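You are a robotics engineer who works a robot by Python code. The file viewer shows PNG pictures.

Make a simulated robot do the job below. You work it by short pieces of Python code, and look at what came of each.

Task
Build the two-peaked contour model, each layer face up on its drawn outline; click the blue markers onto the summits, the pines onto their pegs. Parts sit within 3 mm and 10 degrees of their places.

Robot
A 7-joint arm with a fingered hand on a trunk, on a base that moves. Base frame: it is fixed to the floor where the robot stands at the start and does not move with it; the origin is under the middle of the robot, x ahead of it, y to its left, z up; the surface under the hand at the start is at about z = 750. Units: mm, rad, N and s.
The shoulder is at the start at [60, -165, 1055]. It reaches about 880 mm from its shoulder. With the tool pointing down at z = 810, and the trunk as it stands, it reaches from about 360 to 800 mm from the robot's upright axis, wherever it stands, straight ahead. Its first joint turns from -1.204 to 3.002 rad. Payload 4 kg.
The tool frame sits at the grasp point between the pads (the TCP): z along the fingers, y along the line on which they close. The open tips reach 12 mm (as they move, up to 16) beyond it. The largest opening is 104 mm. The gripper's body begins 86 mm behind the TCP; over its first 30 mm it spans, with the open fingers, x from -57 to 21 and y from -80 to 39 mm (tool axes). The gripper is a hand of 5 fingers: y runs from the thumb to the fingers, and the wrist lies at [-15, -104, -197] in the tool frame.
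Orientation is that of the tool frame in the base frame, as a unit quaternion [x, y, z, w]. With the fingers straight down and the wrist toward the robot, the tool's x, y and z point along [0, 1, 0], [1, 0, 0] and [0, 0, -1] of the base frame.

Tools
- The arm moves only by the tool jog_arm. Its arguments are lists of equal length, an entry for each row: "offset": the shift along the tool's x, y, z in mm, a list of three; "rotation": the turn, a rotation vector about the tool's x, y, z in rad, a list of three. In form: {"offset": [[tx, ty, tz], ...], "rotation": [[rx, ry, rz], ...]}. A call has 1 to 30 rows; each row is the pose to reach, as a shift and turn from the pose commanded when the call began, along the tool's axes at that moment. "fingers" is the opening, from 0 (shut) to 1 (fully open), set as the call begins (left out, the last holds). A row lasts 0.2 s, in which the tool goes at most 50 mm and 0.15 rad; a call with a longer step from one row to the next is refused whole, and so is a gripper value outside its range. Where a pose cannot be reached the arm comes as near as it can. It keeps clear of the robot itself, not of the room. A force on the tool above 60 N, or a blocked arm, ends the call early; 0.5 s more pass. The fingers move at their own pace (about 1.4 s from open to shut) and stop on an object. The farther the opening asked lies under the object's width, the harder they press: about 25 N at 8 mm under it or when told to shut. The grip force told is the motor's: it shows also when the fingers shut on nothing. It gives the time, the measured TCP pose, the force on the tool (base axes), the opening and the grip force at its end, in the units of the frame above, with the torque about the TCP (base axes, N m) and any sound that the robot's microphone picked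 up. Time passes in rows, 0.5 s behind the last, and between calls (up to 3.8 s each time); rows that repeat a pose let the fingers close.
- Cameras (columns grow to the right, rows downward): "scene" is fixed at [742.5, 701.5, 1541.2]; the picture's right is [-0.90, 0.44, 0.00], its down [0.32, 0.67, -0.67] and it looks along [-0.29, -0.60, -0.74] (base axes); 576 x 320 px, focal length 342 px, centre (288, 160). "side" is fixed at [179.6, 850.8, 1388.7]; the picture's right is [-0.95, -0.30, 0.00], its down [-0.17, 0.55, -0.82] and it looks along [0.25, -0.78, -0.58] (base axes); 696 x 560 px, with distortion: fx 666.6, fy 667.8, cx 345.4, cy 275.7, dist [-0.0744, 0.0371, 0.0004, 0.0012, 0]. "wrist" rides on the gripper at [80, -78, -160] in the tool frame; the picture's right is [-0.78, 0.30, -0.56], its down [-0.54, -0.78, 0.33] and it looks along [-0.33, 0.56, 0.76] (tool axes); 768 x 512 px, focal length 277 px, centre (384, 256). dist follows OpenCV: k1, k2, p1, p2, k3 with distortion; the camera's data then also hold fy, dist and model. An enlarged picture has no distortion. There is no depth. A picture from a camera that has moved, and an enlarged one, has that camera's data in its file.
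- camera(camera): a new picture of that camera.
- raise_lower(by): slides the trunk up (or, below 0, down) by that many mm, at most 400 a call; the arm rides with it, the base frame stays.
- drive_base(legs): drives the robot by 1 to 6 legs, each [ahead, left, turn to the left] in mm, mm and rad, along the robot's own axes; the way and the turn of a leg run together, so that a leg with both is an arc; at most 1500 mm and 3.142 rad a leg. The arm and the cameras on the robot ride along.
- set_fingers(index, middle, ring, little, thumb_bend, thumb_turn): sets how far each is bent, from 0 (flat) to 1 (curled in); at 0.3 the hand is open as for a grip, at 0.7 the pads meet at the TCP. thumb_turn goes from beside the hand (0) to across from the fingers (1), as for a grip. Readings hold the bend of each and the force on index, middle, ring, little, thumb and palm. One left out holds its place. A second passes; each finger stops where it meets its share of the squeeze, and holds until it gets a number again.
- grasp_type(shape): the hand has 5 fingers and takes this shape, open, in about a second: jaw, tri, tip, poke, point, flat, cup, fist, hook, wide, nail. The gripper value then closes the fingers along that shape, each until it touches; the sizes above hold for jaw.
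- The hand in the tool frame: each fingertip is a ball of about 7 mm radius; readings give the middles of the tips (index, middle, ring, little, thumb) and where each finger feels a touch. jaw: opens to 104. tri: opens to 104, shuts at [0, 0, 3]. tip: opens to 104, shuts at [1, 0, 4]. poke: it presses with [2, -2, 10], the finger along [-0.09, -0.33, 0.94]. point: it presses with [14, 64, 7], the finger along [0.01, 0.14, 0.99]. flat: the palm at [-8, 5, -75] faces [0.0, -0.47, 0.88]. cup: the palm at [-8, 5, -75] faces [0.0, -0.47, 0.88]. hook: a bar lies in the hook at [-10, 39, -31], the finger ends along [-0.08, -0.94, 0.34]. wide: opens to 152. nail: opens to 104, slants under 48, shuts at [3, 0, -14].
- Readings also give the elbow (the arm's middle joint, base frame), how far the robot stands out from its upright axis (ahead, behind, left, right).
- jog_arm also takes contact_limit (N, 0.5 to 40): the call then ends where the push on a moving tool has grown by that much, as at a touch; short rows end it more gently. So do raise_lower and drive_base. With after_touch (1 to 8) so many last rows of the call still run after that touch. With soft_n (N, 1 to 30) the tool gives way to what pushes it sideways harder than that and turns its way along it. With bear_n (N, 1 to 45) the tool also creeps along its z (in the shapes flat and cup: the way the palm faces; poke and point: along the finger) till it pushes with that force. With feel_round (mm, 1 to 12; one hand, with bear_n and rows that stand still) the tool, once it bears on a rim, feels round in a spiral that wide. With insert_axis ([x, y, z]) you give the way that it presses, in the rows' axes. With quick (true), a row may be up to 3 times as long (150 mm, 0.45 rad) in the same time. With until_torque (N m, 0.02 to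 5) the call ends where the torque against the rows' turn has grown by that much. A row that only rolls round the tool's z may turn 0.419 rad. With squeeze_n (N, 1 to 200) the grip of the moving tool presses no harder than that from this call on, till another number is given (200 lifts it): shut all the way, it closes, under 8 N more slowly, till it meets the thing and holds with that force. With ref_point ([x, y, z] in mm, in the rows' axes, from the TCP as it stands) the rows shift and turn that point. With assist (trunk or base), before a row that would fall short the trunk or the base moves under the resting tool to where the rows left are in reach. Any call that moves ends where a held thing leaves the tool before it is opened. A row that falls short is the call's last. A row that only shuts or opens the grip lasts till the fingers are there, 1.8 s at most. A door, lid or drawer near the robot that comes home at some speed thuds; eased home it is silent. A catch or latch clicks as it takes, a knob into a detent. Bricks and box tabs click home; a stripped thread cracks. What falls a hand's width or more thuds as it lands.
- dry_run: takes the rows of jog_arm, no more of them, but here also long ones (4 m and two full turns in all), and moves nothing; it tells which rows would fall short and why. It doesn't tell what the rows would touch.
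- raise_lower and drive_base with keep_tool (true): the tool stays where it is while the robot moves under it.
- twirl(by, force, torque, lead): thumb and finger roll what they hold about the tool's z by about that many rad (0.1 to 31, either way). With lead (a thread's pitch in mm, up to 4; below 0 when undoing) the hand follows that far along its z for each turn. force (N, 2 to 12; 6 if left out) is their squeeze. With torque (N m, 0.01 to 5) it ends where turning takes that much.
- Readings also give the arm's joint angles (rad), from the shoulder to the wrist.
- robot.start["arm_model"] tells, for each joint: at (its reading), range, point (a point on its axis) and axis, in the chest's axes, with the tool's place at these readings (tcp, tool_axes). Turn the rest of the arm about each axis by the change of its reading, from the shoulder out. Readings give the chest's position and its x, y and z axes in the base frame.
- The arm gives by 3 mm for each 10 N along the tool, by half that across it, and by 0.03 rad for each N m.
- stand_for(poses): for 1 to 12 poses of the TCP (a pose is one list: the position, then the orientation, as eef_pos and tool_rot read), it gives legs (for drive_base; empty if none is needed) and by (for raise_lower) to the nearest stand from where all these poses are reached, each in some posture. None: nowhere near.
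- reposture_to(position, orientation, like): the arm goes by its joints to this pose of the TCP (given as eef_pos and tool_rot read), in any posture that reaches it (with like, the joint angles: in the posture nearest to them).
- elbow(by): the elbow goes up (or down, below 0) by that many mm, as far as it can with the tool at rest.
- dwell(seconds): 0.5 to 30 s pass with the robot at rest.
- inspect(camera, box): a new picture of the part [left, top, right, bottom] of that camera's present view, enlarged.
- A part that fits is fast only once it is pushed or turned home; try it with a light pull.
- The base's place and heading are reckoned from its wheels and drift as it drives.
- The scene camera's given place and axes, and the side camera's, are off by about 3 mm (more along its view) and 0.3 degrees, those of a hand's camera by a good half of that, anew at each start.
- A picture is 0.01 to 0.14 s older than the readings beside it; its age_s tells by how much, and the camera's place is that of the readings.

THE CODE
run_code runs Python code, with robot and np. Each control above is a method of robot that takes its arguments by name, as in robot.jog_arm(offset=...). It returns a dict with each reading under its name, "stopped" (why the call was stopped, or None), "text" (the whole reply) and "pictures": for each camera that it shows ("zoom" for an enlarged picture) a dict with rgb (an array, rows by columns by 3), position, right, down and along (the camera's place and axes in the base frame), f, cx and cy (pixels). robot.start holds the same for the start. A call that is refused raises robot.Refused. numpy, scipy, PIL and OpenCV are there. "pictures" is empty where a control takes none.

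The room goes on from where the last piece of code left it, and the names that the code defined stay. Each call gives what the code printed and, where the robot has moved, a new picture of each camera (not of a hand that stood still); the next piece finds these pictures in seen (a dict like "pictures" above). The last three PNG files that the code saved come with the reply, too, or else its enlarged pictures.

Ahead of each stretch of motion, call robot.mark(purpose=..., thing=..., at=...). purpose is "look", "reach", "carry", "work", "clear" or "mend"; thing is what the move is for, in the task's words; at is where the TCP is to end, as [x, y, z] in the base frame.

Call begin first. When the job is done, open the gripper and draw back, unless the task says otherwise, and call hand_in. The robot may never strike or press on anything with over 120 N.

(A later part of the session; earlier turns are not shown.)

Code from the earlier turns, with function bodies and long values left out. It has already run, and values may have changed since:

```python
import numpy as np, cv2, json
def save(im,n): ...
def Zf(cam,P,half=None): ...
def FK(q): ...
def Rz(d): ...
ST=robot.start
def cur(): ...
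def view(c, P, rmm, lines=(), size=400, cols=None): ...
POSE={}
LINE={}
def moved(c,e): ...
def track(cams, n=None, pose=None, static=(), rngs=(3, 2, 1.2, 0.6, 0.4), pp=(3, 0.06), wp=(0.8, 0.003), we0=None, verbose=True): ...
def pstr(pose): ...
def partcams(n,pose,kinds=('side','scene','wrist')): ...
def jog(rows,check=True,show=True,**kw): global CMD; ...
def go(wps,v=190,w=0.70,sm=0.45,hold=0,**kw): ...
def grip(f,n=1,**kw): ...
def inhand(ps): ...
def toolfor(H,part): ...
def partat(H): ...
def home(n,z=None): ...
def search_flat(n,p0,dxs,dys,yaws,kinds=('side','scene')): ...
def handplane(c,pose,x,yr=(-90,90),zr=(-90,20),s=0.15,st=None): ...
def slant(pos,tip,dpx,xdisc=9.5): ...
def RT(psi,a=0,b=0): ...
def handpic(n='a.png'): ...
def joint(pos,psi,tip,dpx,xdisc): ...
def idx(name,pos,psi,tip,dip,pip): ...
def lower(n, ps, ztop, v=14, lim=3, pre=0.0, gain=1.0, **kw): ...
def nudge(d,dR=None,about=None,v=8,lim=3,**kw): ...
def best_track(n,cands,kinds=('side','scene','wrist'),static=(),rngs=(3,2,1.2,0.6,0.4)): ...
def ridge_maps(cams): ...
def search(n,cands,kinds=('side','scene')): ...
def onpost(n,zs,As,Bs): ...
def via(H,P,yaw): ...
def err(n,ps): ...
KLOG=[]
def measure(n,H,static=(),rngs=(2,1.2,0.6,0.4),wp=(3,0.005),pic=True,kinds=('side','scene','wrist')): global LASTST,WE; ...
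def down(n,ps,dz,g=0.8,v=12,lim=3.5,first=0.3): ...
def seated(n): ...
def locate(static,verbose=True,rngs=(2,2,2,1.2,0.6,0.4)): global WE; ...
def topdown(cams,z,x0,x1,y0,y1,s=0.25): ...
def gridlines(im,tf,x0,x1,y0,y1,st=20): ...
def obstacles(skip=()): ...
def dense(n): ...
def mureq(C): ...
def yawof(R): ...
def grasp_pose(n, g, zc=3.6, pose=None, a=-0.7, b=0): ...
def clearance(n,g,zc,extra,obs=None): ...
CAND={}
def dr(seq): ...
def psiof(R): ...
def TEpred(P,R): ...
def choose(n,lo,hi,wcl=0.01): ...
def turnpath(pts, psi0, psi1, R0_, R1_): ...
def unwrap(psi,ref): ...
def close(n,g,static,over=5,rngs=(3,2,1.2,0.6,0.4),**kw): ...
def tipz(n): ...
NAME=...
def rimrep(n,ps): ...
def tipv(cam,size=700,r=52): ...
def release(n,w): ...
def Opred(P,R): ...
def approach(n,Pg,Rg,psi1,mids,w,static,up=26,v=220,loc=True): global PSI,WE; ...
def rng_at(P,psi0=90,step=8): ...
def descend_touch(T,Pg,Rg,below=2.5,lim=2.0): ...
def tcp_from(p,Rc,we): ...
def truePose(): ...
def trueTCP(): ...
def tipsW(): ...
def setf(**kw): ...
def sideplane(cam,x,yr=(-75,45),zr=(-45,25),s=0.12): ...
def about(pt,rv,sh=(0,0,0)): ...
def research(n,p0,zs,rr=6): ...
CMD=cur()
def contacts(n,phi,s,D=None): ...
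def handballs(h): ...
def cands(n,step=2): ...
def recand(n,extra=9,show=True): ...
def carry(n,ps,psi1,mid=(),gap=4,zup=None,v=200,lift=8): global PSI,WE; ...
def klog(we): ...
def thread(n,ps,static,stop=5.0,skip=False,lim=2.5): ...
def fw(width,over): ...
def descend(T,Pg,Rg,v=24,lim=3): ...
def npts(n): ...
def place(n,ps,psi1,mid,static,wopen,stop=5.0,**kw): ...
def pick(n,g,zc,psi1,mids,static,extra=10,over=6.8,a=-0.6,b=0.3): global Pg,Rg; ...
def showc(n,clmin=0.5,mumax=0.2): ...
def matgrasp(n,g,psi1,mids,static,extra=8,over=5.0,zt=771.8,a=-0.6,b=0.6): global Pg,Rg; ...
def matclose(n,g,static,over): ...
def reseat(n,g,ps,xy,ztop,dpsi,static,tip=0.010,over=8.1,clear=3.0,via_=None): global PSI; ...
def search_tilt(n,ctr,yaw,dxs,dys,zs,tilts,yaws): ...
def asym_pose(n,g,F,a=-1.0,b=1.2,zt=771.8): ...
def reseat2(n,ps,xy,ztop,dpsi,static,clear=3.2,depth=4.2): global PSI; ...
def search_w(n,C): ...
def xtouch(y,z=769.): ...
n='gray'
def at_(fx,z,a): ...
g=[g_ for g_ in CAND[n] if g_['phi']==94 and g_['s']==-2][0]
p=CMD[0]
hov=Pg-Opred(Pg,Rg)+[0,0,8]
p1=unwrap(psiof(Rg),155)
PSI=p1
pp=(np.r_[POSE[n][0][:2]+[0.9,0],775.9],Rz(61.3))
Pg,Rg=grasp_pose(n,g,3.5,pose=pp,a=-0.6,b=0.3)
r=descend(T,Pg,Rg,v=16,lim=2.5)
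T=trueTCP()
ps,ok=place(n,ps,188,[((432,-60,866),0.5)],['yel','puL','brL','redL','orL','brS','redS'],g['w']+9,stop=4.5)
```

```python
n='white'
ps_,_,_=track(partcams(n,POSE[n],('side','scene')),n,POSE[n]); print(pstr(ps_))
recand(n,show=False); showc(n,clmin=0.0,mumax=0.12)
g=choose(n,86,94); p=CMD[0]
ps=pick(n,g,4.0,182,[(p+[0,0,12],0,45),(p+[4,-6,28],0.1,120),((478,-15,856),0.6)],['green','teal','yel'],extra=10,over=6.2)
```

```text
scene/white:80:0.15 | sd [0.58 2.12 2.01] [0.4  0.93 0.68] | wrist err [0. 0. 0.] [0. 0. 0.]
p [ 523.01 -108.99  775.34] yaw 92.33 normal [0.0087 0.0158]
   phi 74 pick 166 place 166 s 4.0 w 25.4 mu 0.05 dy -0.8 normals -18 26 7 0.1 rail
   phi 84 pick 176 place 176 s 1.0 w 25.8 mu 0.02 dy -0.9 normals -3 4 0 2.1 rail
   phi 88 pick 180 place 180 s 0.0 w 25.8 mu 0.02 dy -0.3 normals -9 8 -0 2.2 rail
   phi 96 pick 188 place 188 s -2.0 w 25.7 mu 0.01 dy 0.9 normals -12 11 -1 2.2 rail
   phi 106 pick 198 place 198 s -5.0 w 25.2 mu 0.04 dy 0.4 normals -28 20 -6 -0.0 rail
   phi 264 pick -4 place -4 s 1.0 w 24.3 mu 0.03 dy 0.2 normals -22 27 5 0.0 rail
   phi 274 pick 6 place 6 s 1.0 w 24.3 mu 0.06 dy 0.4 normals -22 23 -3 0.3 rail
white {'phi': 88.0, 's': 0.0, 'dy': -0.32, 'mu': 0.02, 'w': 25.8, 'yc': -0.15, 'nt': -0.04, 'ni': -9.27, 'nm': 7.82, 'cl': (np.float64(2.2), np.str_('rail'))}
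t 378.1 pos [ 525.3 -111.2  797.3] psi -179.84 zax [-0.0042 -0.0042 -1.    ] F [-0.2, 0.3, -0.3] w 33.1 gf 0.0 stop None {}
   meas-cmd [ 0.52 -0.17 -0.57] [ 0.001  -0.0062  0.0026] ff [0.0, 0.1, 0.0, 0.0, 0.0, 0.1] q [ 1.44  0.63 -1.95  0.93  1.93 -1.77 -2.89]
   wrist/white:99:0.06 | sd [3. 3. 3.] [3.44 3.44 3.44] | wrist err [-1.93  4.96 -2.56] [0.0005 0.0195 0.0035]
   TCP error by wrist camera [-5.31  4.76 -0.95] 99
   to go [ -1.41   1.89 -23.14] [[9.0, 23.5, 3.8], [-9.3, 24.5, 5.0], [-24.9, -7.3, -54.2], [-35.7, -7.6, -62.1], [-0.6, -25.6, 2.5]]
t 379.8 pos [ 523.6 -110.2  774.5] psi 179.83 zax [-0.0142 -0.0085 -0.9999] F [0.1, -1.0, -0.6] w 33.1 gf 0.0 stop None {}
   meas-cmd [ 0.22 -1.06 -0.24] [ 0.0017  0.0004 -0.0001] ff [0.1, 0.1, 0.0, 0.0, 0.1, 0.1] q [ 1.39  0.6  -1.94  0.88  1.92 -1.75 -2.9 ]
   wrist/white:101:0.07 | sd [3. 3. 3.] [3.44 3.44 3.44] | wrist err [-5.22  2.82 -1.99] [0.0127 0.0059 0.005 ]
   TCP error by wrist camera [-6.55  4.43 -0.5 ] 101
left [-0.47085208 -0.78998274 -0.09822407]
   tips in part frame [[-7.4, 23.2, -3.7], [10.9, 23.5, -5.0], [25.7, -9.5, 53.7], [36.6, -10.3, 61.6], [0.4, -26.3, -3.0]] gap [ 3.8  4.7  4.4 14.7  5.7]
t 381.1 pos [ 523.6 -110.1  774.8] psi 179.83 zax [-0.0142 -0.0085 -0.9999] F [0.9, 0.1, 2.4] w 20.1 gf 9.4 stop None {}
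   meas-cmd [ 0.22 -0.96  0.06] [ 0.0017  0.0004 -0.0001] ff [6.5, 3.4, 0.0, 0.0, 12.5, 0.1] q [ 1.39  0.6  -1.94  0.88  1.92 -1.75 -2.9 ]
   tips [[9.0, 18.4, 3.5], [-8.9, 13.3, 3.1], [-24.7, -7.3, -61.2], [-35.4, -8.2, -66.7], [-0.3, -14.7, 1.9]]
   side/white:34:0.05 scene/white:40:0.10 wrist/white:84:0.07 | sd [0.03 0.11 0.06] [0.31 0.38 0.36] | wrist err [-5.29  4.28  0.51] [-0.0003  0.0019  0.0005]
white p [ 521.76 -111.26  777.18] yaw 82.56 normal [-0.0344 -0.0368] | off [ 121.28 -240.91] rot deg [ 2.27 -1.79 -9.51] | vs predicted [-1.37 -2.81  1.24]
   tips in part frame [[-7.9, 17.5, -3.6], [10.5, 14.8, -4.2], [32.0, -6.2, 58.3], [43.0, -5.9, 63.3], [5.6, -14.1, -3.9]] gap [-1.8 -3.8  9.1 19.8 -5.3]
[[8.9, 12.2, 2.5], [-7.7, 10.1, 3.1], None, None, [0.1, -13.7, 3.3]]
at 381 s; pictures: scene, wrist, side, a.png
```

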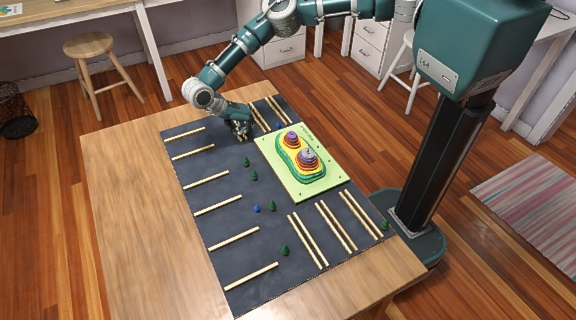

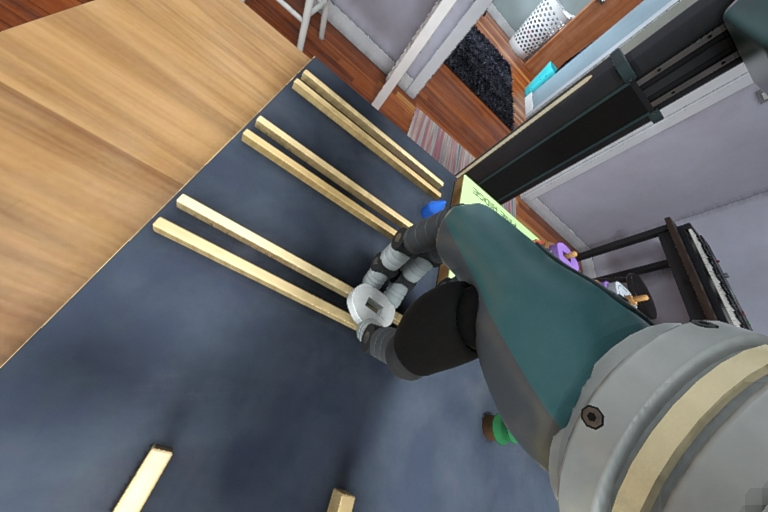

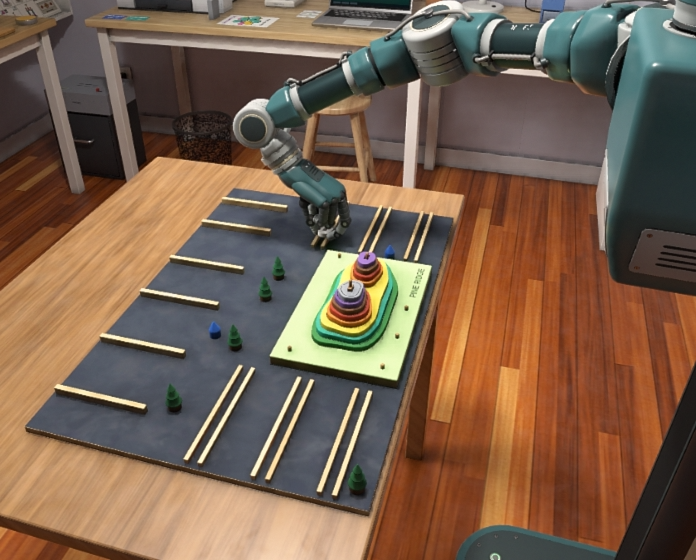

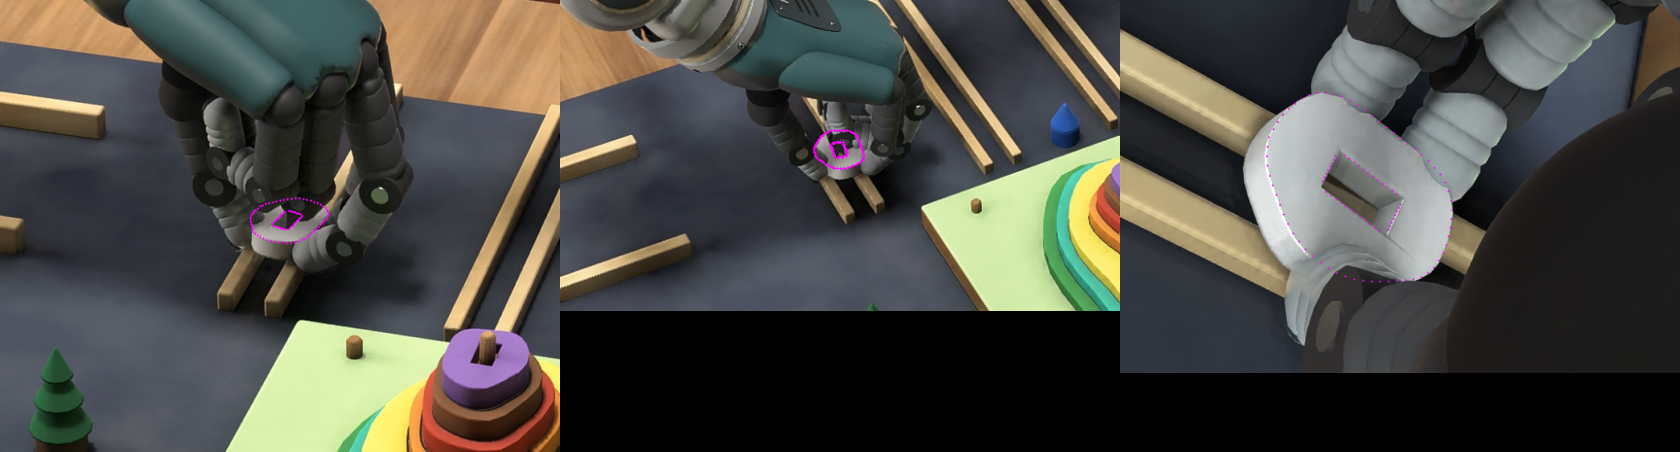

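```python
D=dense(n); L=(tipsW()-ps[0])@ps[1]
im=np.full((600,600,3),255,np.uint8); f=lambda Q:np.c_[300+np.atleast_2d(Q)[:,0]*10,300-np.atleast_2d(Q)[:,1]*10].astype(np.int32)
cv2.polylines(im,[f(D)],True,(0,0,0),1)
for j in (0,1,4):
    cv2.circle(im,tuple(f(L[j,:2])[0].tolist()),70,(255,0,0),1); k=np.argmin(np.linalg.norm(D-L[j,:2],axis=1)); d=D[k]-L[j,:2]; d/=np.linalg.norm(d)
    cv2.line(im,tuple(f(D[k])[0].tolist()),tuple(f(D[k]+28*d)[0].tolist()),(0,0,255),1); print(j,D[k].round(1),np.degrees(np.arctan2(d[1],d[0])).round(0))
save(np.hstack([im,tipv('wrist',600,30),tipv('side',600,30)]),'a.png'); print(ST['bend'],ST['opening'] if 'opening' in ST else '')
```

```text
0 [-7.1 12.3] -82.0
1 [10.  11.6] -99.0
4 [  5.1 -12.5] 110.0
[0.62, 0.66, 0.99, 1.0, 0.63, 1.0]
at 381 s; pictures: a.png
```

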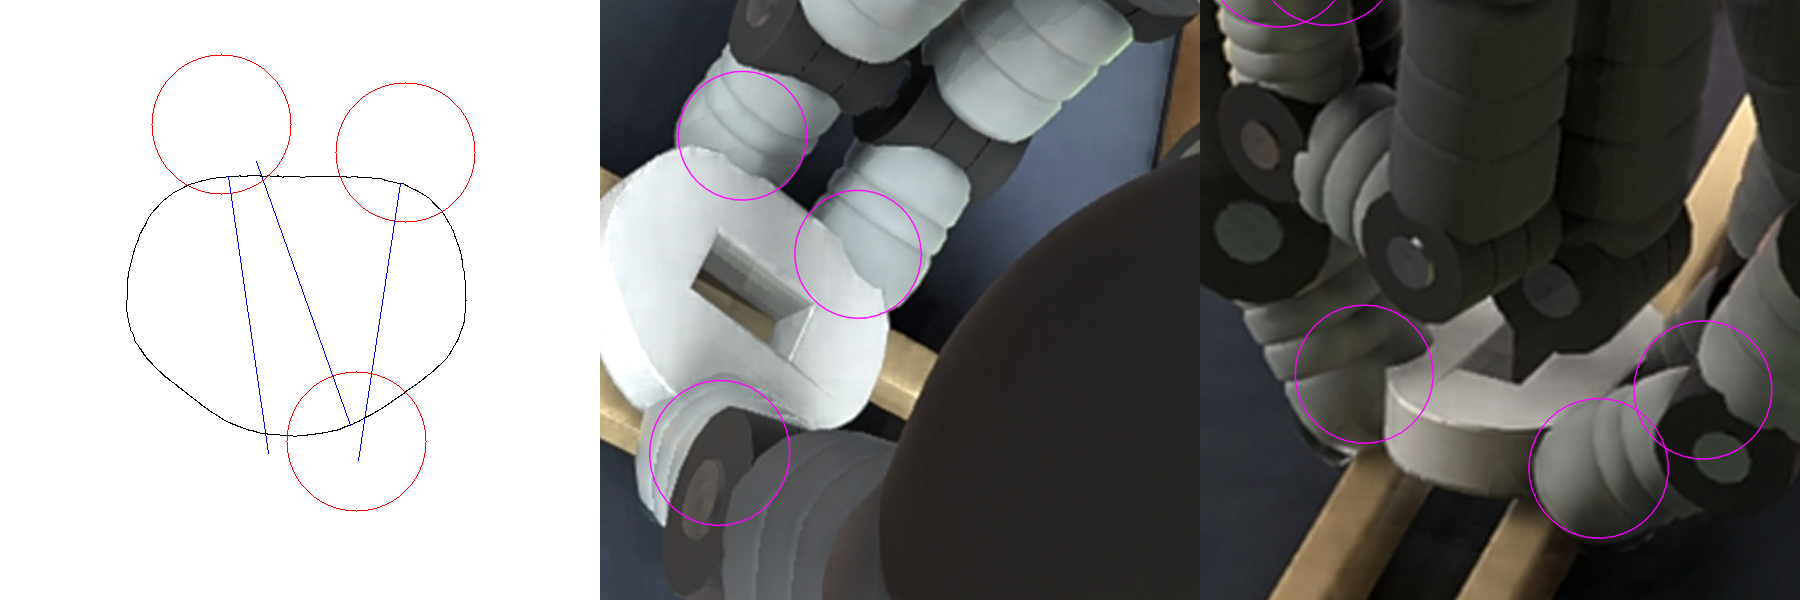

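```python
robot.mark(purpose='mend',thing=NAME[n],at=CMD[0].tolist())
p,R=CMD
r=go([(p+[1.5,-1.0,0.6],Rz(-3)@R,3)],w=0.15,sm=0.3,fingers=fw(g['w']+7,0)); PSI-=3
p0=search(n,[(np.array([522.3+dx,-110.5+dy,775.9]),Rz(a)) for dx in np.arange(-3,3.1,1) for dy in np.arange(-3,3.1,1) for a in range(74,96,3)]) if LINE[n] else (np.array([522.2,-110.8,775.9]),Rz(84))
ps=measure(n,inhand(p0),static=['puS','brS'],rngs=(3,3,2,2,1.2,0.6,0.4)); rimrep(n,ps); print(r['fingertips'])
```

```text
t 382.7 pos [ 526.8 -110.5  773.6] psi 177.08 zax [-0.0143 -0.0053 -0.9999] F [-0.7, -0.3, -0.5] w 29.9 gf 0.0 stop None {}
   meas-cmd [ 1.92 -0.36 -1.74] [0.0042 0.0001 0.0042] ff [0.0, 0.1, 0.0, 0.0, 0.0, 0.0] q [ 1.38  0.6  -1.93  0.85  1.94 -1.76 -2.88]
   side/white:71:0.08 scene/white:46:0.16 wrist/white:94:0.06 wrist/puS:152:0.06 wrist/brS:31:0.06 | sd [0.03 0.09 0.06] [0.19 0.21 0.26] | wrist err [-6.42  4.7   4.29] [-0.0051 -0.0132 -0.0008]
white p [ 521.23 -110.42  776.05] yaw 83.95 normal [ 0.0096 -0.0141] | off [ 120.4  -240.26] rot deg [ 0.77  0.61 -8.09] | vs predicted [-0.97  0.38  0.15]
   tips in part frame [[-9.3, 18.0, -2.0], [8.1, 18.5, -1.9], [27.2, -8.9, 60.4], [38.8, -8.4, 64.8], [2.5, -26.4, -0.5]] gap [-1.2 -0.6  5.4 16.2  6.1]
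[[8.9, 21.9, 4.6], [-8.5, 21.5, 4.1], [-24.7, -7.4, -58.4], [-36.2, -7.5, -63.0], [-0.5, -23.1, 3.2]]
at 383 s; pictures: scene, wrist, side, a.png
```

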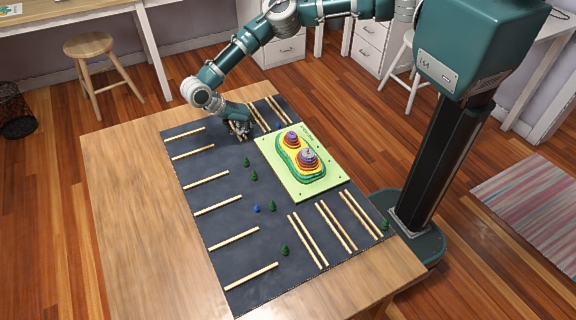

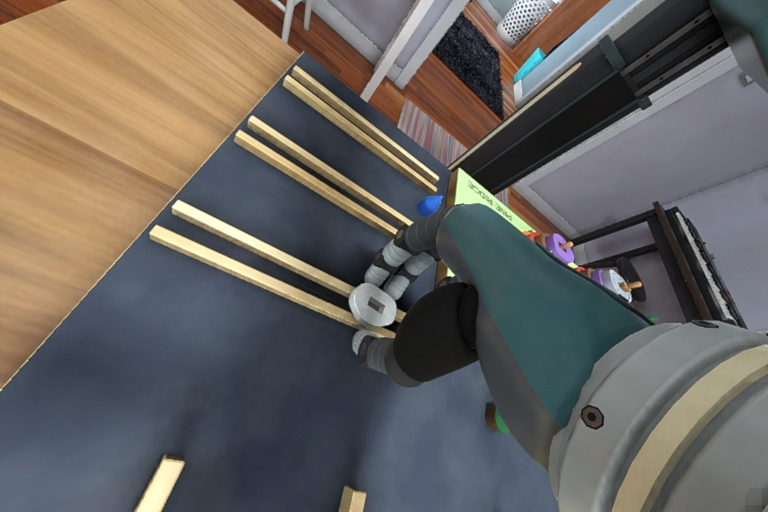

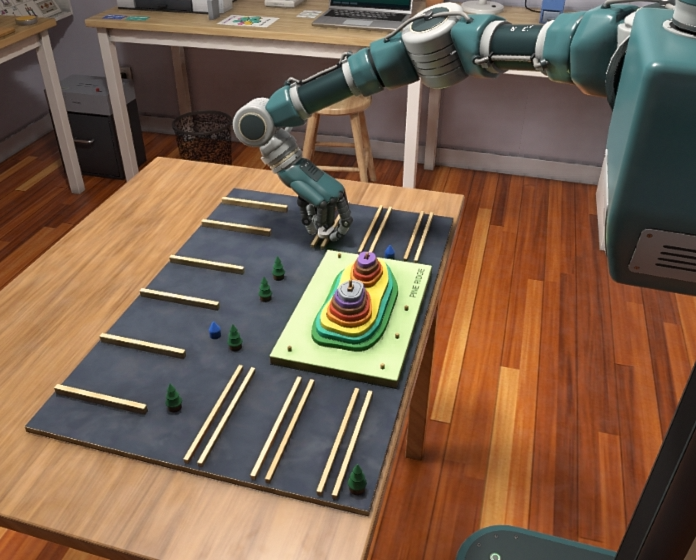

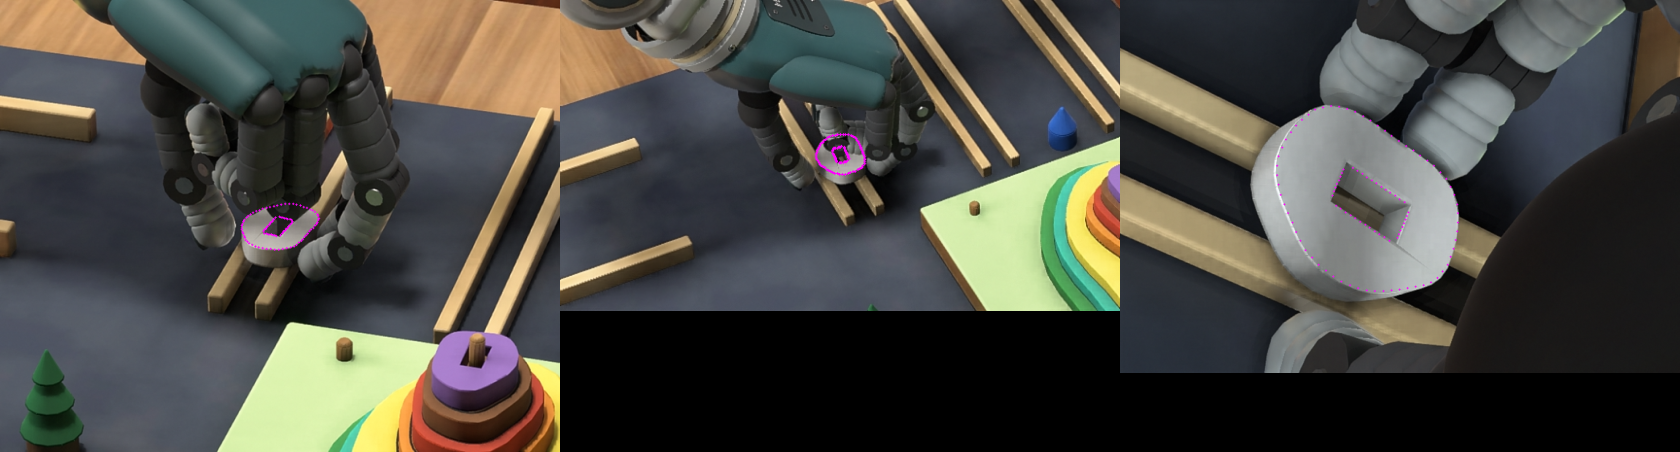

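```python
del KLOG[-1:]
robot.mark(purpose='reach',thing=NAME[n],at=CMD[0].tolist())
r=jog(np.array([[0.3,0,0.2,0,0,0],[0.6,0,0.3,0,0,0]]),fingers=fw(g['w'],5.2)); print(r['fingertips'],r.get('touch'))
ps=measure(n,inhand((ps[0]+[3,0,0],Rz(86.5))),static=['puS','brS'],rngs=(3,3,2,2,1.2,0.6,0.4)); rimrep(n,ps)
```

```text
t 384.0 pos [ 527.  -110.6  773.8] psi 177.08 zax [-0.0143 -0.0053 -0.9999] F [-0.1, -0.6, 0.0] w 21.5 gf 9.8 stop None {}
   meas-cmd [ 2.16  0.14 -1.24] [0.0042 0.0001 0.0042] ff [5.9, 5.1, 0.0, 0.0, 10.7, 0.0] q [ 1.38  0.6  -1.93  0.85  1.94 -1.76 -2.88]
[[9.8, 17.4, 3.8], [-7.7, 16.8, 3.4], [-23.7, -6.9, -62.4], [-37.0, -7.9, -68.0], [-0.8, -16.8, 3.1]] [[9.5, 14.1, 4.7], [-7.3, 12.4, 2.4], None, None, [0.9, -12.4, 3.2]]
   side/white:61:0.07 scene/white:43:0.11 wrist/white:93:0.07 wrist/puS:156:0.06 wrist/brS:28:0.04 | sd [0.03 0.09 0.05] [0.22 0.24 0.26] | wrist err [-6.4   4.85  4.66] [-0.0061 -0.014  -0.0003]
white p [ 522.31 -111.4   777.02] yaw 84.21 normal [-0.008  -0.0286] | off [ 121.61 -241.12] rot deg [ 1.67 -0.35 -7.83] | vs predicted [-1.93 -0.98  0.97]
   tips in part frame [[-9.1, 14.4, -1.4], [8.4, 14.6, -1.7], [28.1, -8.6, 63.3], [41.7, -9.0, 68.3], [3.2, -19.3, -1.4]] gap [-4.8 -4.5  6.2 19.1 -1. ]
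at 384 s; pictures: scene, wrist, side, a.png
```

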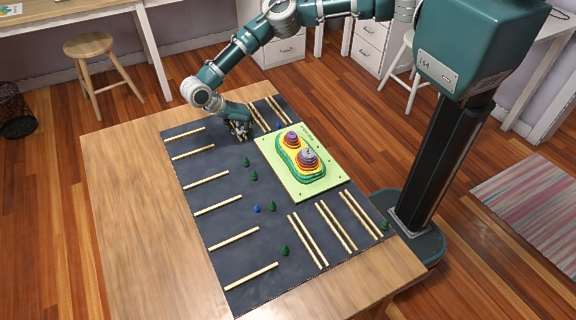

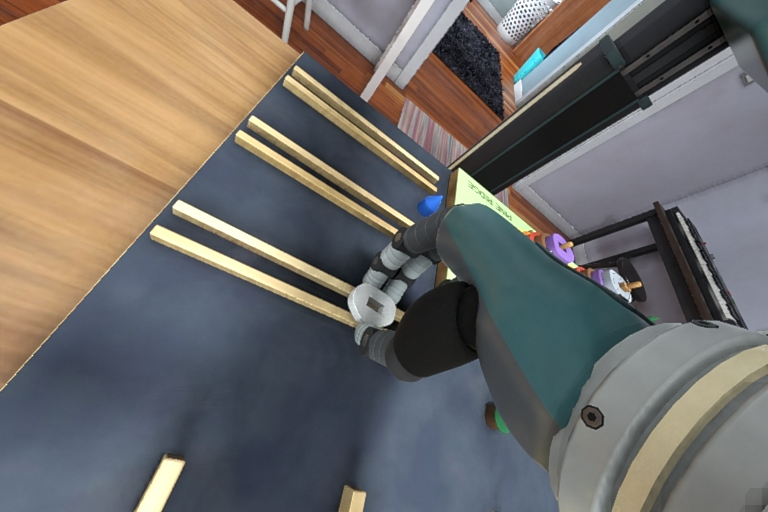

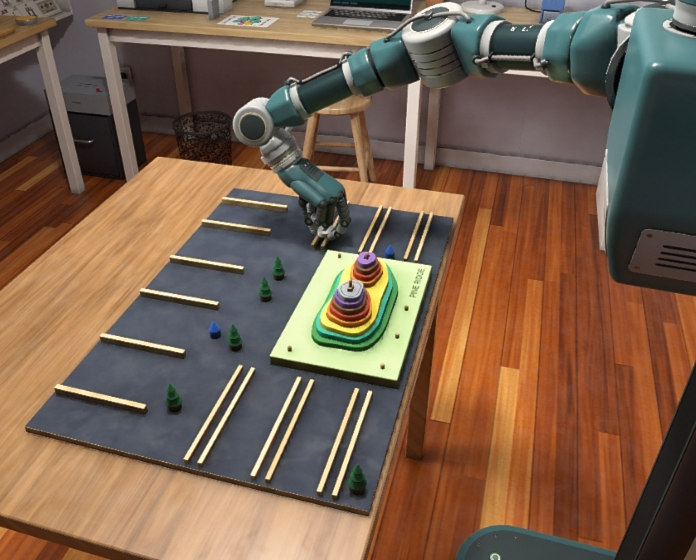

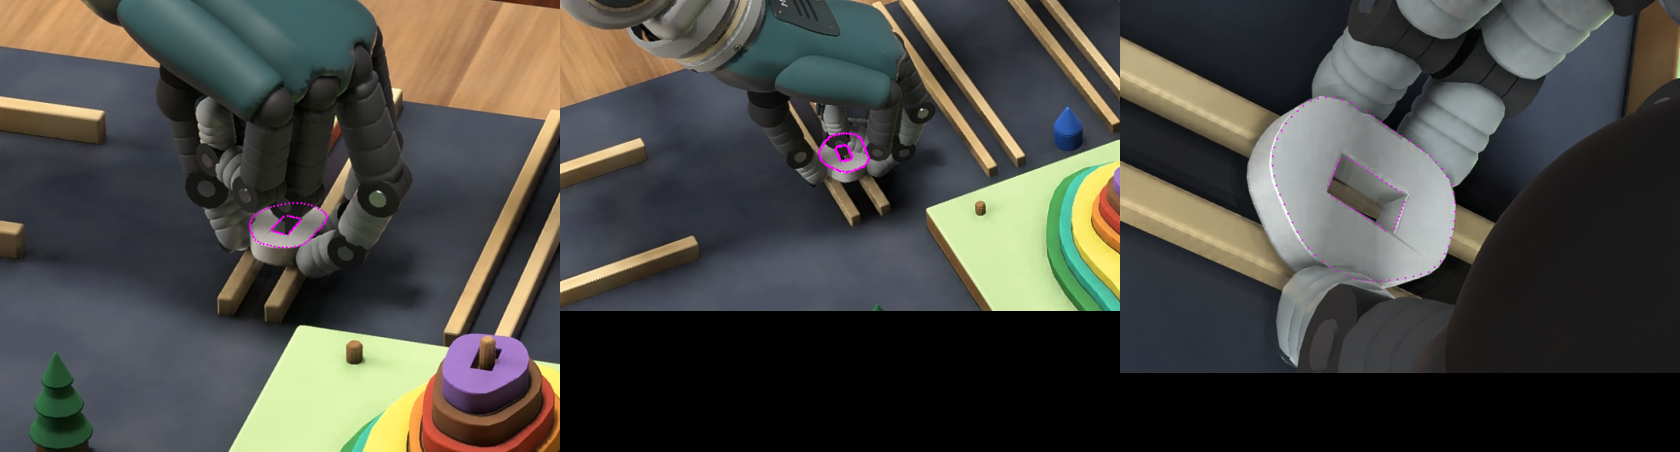

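```python
del KLOG[-1:]
WE=np.r_[TEpred(*cur()),0,0,0]; print(trueTCP(),CMD[0]+Opred(*CMD)); rimrep(n,ps)
H=carry(n,ps,185,mid=[((478,-10,862),0.5)],gap=5)
ST_=['yel','gray','puL','redL','orL','brS','redS']
ps=measure(n,H,static=ST_,rngs=(3,3,2,2,1.2,0.6,0.4)); rimrep(n,ps); print(npts(n),ST.get('touch'),ST['fingertips'])
```

```text
[ 524.34967312 -109.58513846  776.55725928] [ 522.36244776 -108.1676295   776.84931784]
   tips in part frame [[-8.8, 15.1, -3.6], [8.7, 15.4, -3.8], [28.2, -8.8, 60.9], [41.7, -9.2, 66.0], [3.5, -18.5, -4.0]] gap [-4.1 -3.7  6.3 19.2 -1.6]
t 387.2 pos [403.3 128.2 866. ] psi -175.24 zax [-0.0198 -0.0334 -0.9992] F [0.1, 0.2, 1.1] w 21.4 gf 7.6 stop None {}
   meas-cmd [-0.41 -1.37 -1.1 ] [ 0.0018  0.0005 -0.0028] ff [3.3, 2.9, 0.0, 0.1, 5.9, 0.0] q [ 1.58  0.49 -1.89  1.66  2.12 -1.62 -2.12]
   side/white:28:0.08 scene/white:41:0.16 wrist/white:524:0.07 wrist/yel:134:0.09 wrist/gray:397:0.08 wrist/puL:344:0.20 wrist/redL:232:0.13 wrist/orL:343:0.08 wrist/brS:187:0.12 wrist/redS:91:0.25 | sd [0.02 0.02 0.03] [0.13 0.14 0.16] | wrist err [-4.64  3.93 -2.72] [-0.001   0.0017 -0.0054]
white p [400.91 127.61 868.29] yaw 92.02 normal [-0.0272  0.0141] | off [ 0.37 -2.44] rot deg [-0.81 -1.56 -0.01] | vs predicted [ 0.89 -0.6  -1.1 ]
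   tips in part frame [[-6.5, 18.5, -5.1], [11.8, 17.2, -4.2], [29.1, -6.3, 62.9], [41.0, -7.8, 67.6], [3.7, -18.6, -6.5]] gap [-0.9 -1.2  6.4 18.2 -1.6]
593 [[7.8, 14.1, 4.0], [-8.2, 11.8, 3.0], None, None, [0.8, -12.4, 2.7]] [[8.6, 18.9, 4.0], [-9.6, 16.8, 2.7], [-24.9, -4.1, -65.7], [-36.6, -5.9, -70.7], [0.1, -18.6, 3.4]]
at 387 s; pictures: scene, wrist, side, a.png
```

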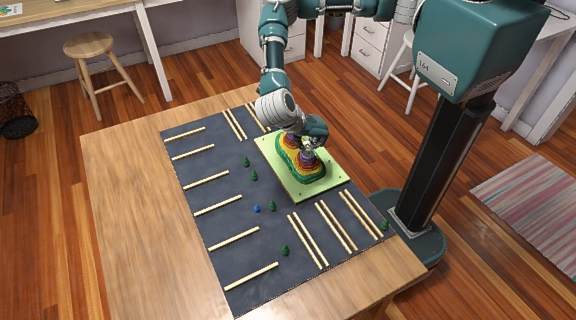

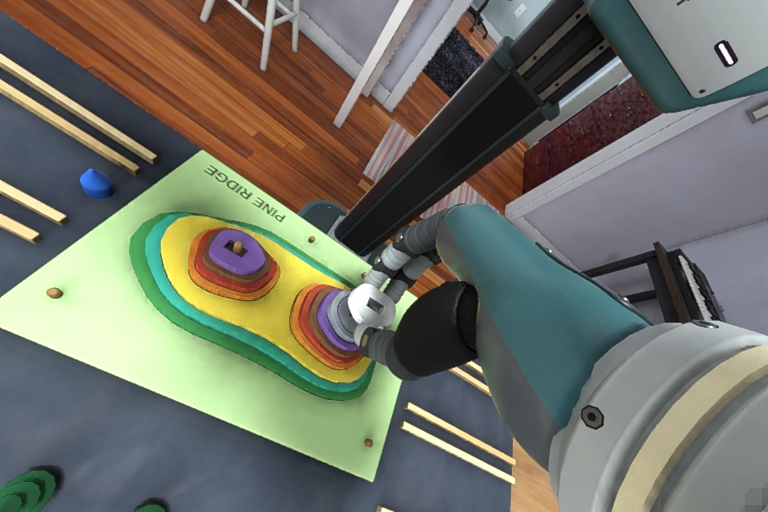

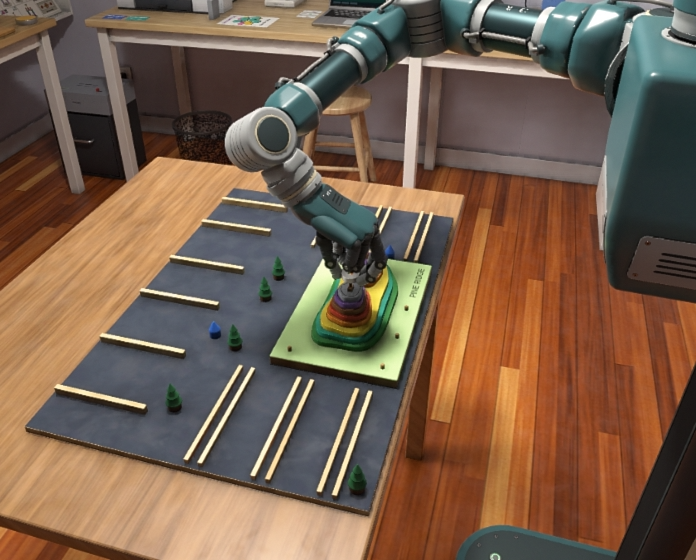

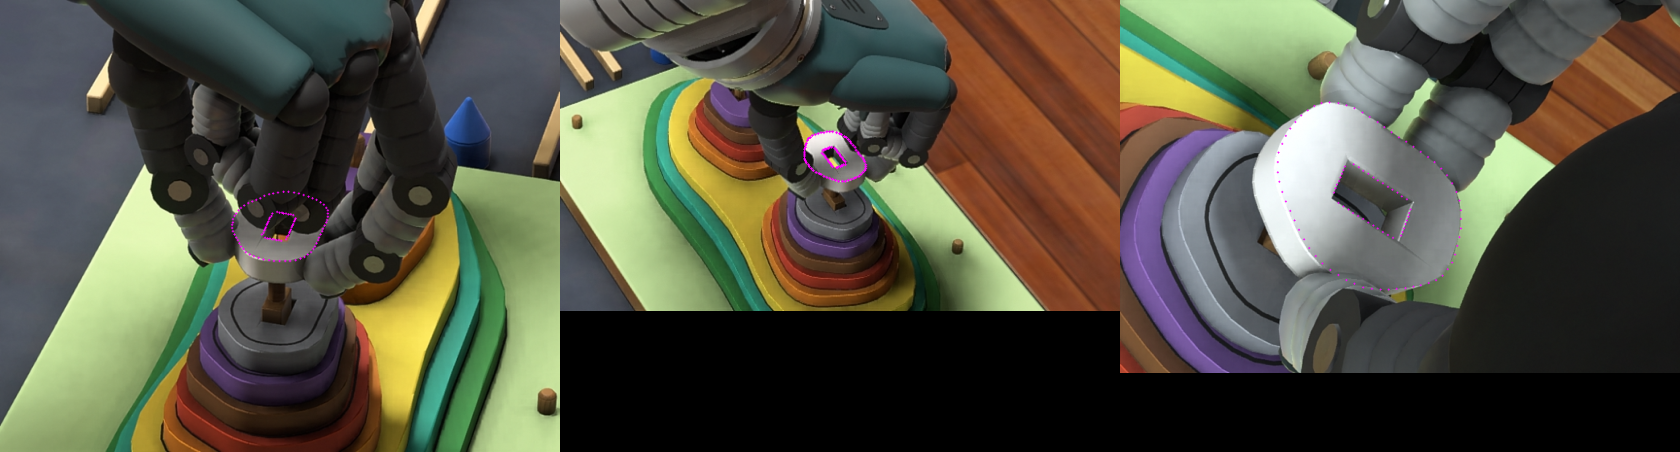

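```python
ps,ok=thread(n,ps,ST_,stop=2.8); e,a=err(n,ps); print(ok,e,a,ps[0][2]-home(n)[0][2],ST['force'])
if ps[0][2]-home(n)[0][2]<3.9 and np.abs(a).max()<5 and np.abs(e).max()<1.3:
    ps=release(n,g['w']+9)
    save(np.hstack([view(Zf('side',ps[0]),ps[0],40,size=500),view(Zf('scene',ps[0]),ps[0],40,size=500),view(moved(Zf('wrist',ps[0],90),WE),ps[0],40,size=500)]),'c.png')
```

```text
t 389.3 pos [401.2 131.5 853.9] psi -174.83 zax [-0.0487 -0.0178 -0.9987] F [-0.4, -0.9, 0.2] w 22.2 gf 8.8 stop None {}
   meas-cmd [-2.33 -0.42  0.15] [0.0035 0.0024 0.0035] ff [2.8, 1.7, 0.0, 0.1, 4.4, 0.1] q [ 1.54  0.48 -1.89  1.62  2.11 -1.63 -2.15]
    [[7.6, 12.7, 4.1], [-7.8, 12.4, 4.0], None, None, [0.6, -13.1, 2.7]]
   side/white:36:0.11 scene/white:60:0.11 wrist/white:537:0.09 wrist/yel:131:0.07 wrist/gray:269:0.18 wrist/puL:339:0.10 wrist/redL:235:0.12 wrist/orL:344:0.07 wrist/brS:136:0.22 wrist/redS:129:0.17 | sd [0.02 0.02 0.03] [0.15 0.13 0.16] | wrist err [-3.98  1.94 -1.21] [ 0.0058  0.0001 -0.0041]
white p [400.47 129.92 855.05] yaw 93.20 normal [ 0.0023 -0.0113] | off [-0.31  0.06] rot deg [0.65 0.13 1.16] | vs predicted [-0.29 -0.03  0.07]
t 390.9 pos [403.9 130.1 850.3] psi -175.81 zax [-0.0458 -0.0257 -0.9986] F [0.7, 0.5, 1.4] w 20.2 gf 1.1 stop stopped in row 5: the force on the tool changed by as much as was asked; the commanded pose now lies on the row's line, as far along as the tool got {}
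   meas-cmd [0. 0. 0.] [0. 0. 0.] ff [0.9, 1.4, 0.0, 0.0, 1.3, 0.0] q [ 1.54  0.48 -1.89  1.61  2.11 -1.62 -2.14]
    [[9.6, 12.4, 4.7], [-10.7, 13.9, 9.3], None, None, [2.6, -12.8, 3.8]]
   side/white:29:0.14 scene/white:51:0.13 wrist/white:460:0.07 wrist/yel:144:0.10 wrist/gray:264:0.12 wrist/puL:274:0.12 wrist/redL:226:0.13 wrist/orL:323:0.06 wrist/brS:160:0.13 wrist/redS:117:0.27 | sd [0.03 0.02 0.03] [0.14 0.14 0.15] | wrist err [-4.35  2.58 -1.78] [ 0.0066  0.0004 -0.0077]
white p [402.13 128.91 851.18] yaw 91.36 normal [ 0.016  -0.0247] | off [ 1.24 -0.84] rot deg [ 1.41  0.92 -0.67] | vs predicted [ 1.32  0.77 -0.43]
   tips in part frame [[-7.4, 18.9, -3.6], [12.0, 18.7, -4.5], [30.4, -8.2, 56.7], [42.5, -8.9, 61.6], [3.8, -18.9, -4.0]] gap [-0.4  0.2  8.1 20.  -1.3]
False [ 1.23897652 -0.83929224] [ 1.41043476  0.92237732 -0.67151186] 3.292200909024359 [0.7, 0.5, 1.4]
t 392.2 pos [402.7 131.  850. ] psi -175.81 zax [-0.0458 -0.0257 -0.9986] F [-0.4, 0.7, -0.1] w 33.2 gf 0.0 stop None {}
   meas-cmd [-1.2  0.9 -0.3] [0. 0. 0.] ff [0.0, 0.0, 0.1, 0.0, 0.0, 0.0] q [ 1.54  0.47 -1.89  1.61  2.11 -1.62 -2.14]
   tips [[9.0, 24.0, 4.0], [-9.6, 23.8, 4.3], [-25.8, -7.2, -56.5], [-36.7, -8.0, -62.6], [-0.3, -25.1, 2.6]]
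   side/white:44:0.07 scene/white:59:0.12 | sd [0.03 0.08 0.06] [0.27 0.39 0.39] | wrist err [0. 0. 0.] [0. 0. 0.]
seated? white dz -0.09 off [ 0.08 -0.16] rot [-0.03  1.83 -1.68]
at 392 s; pictures: scene, wrist, side, a.png, c.png
```

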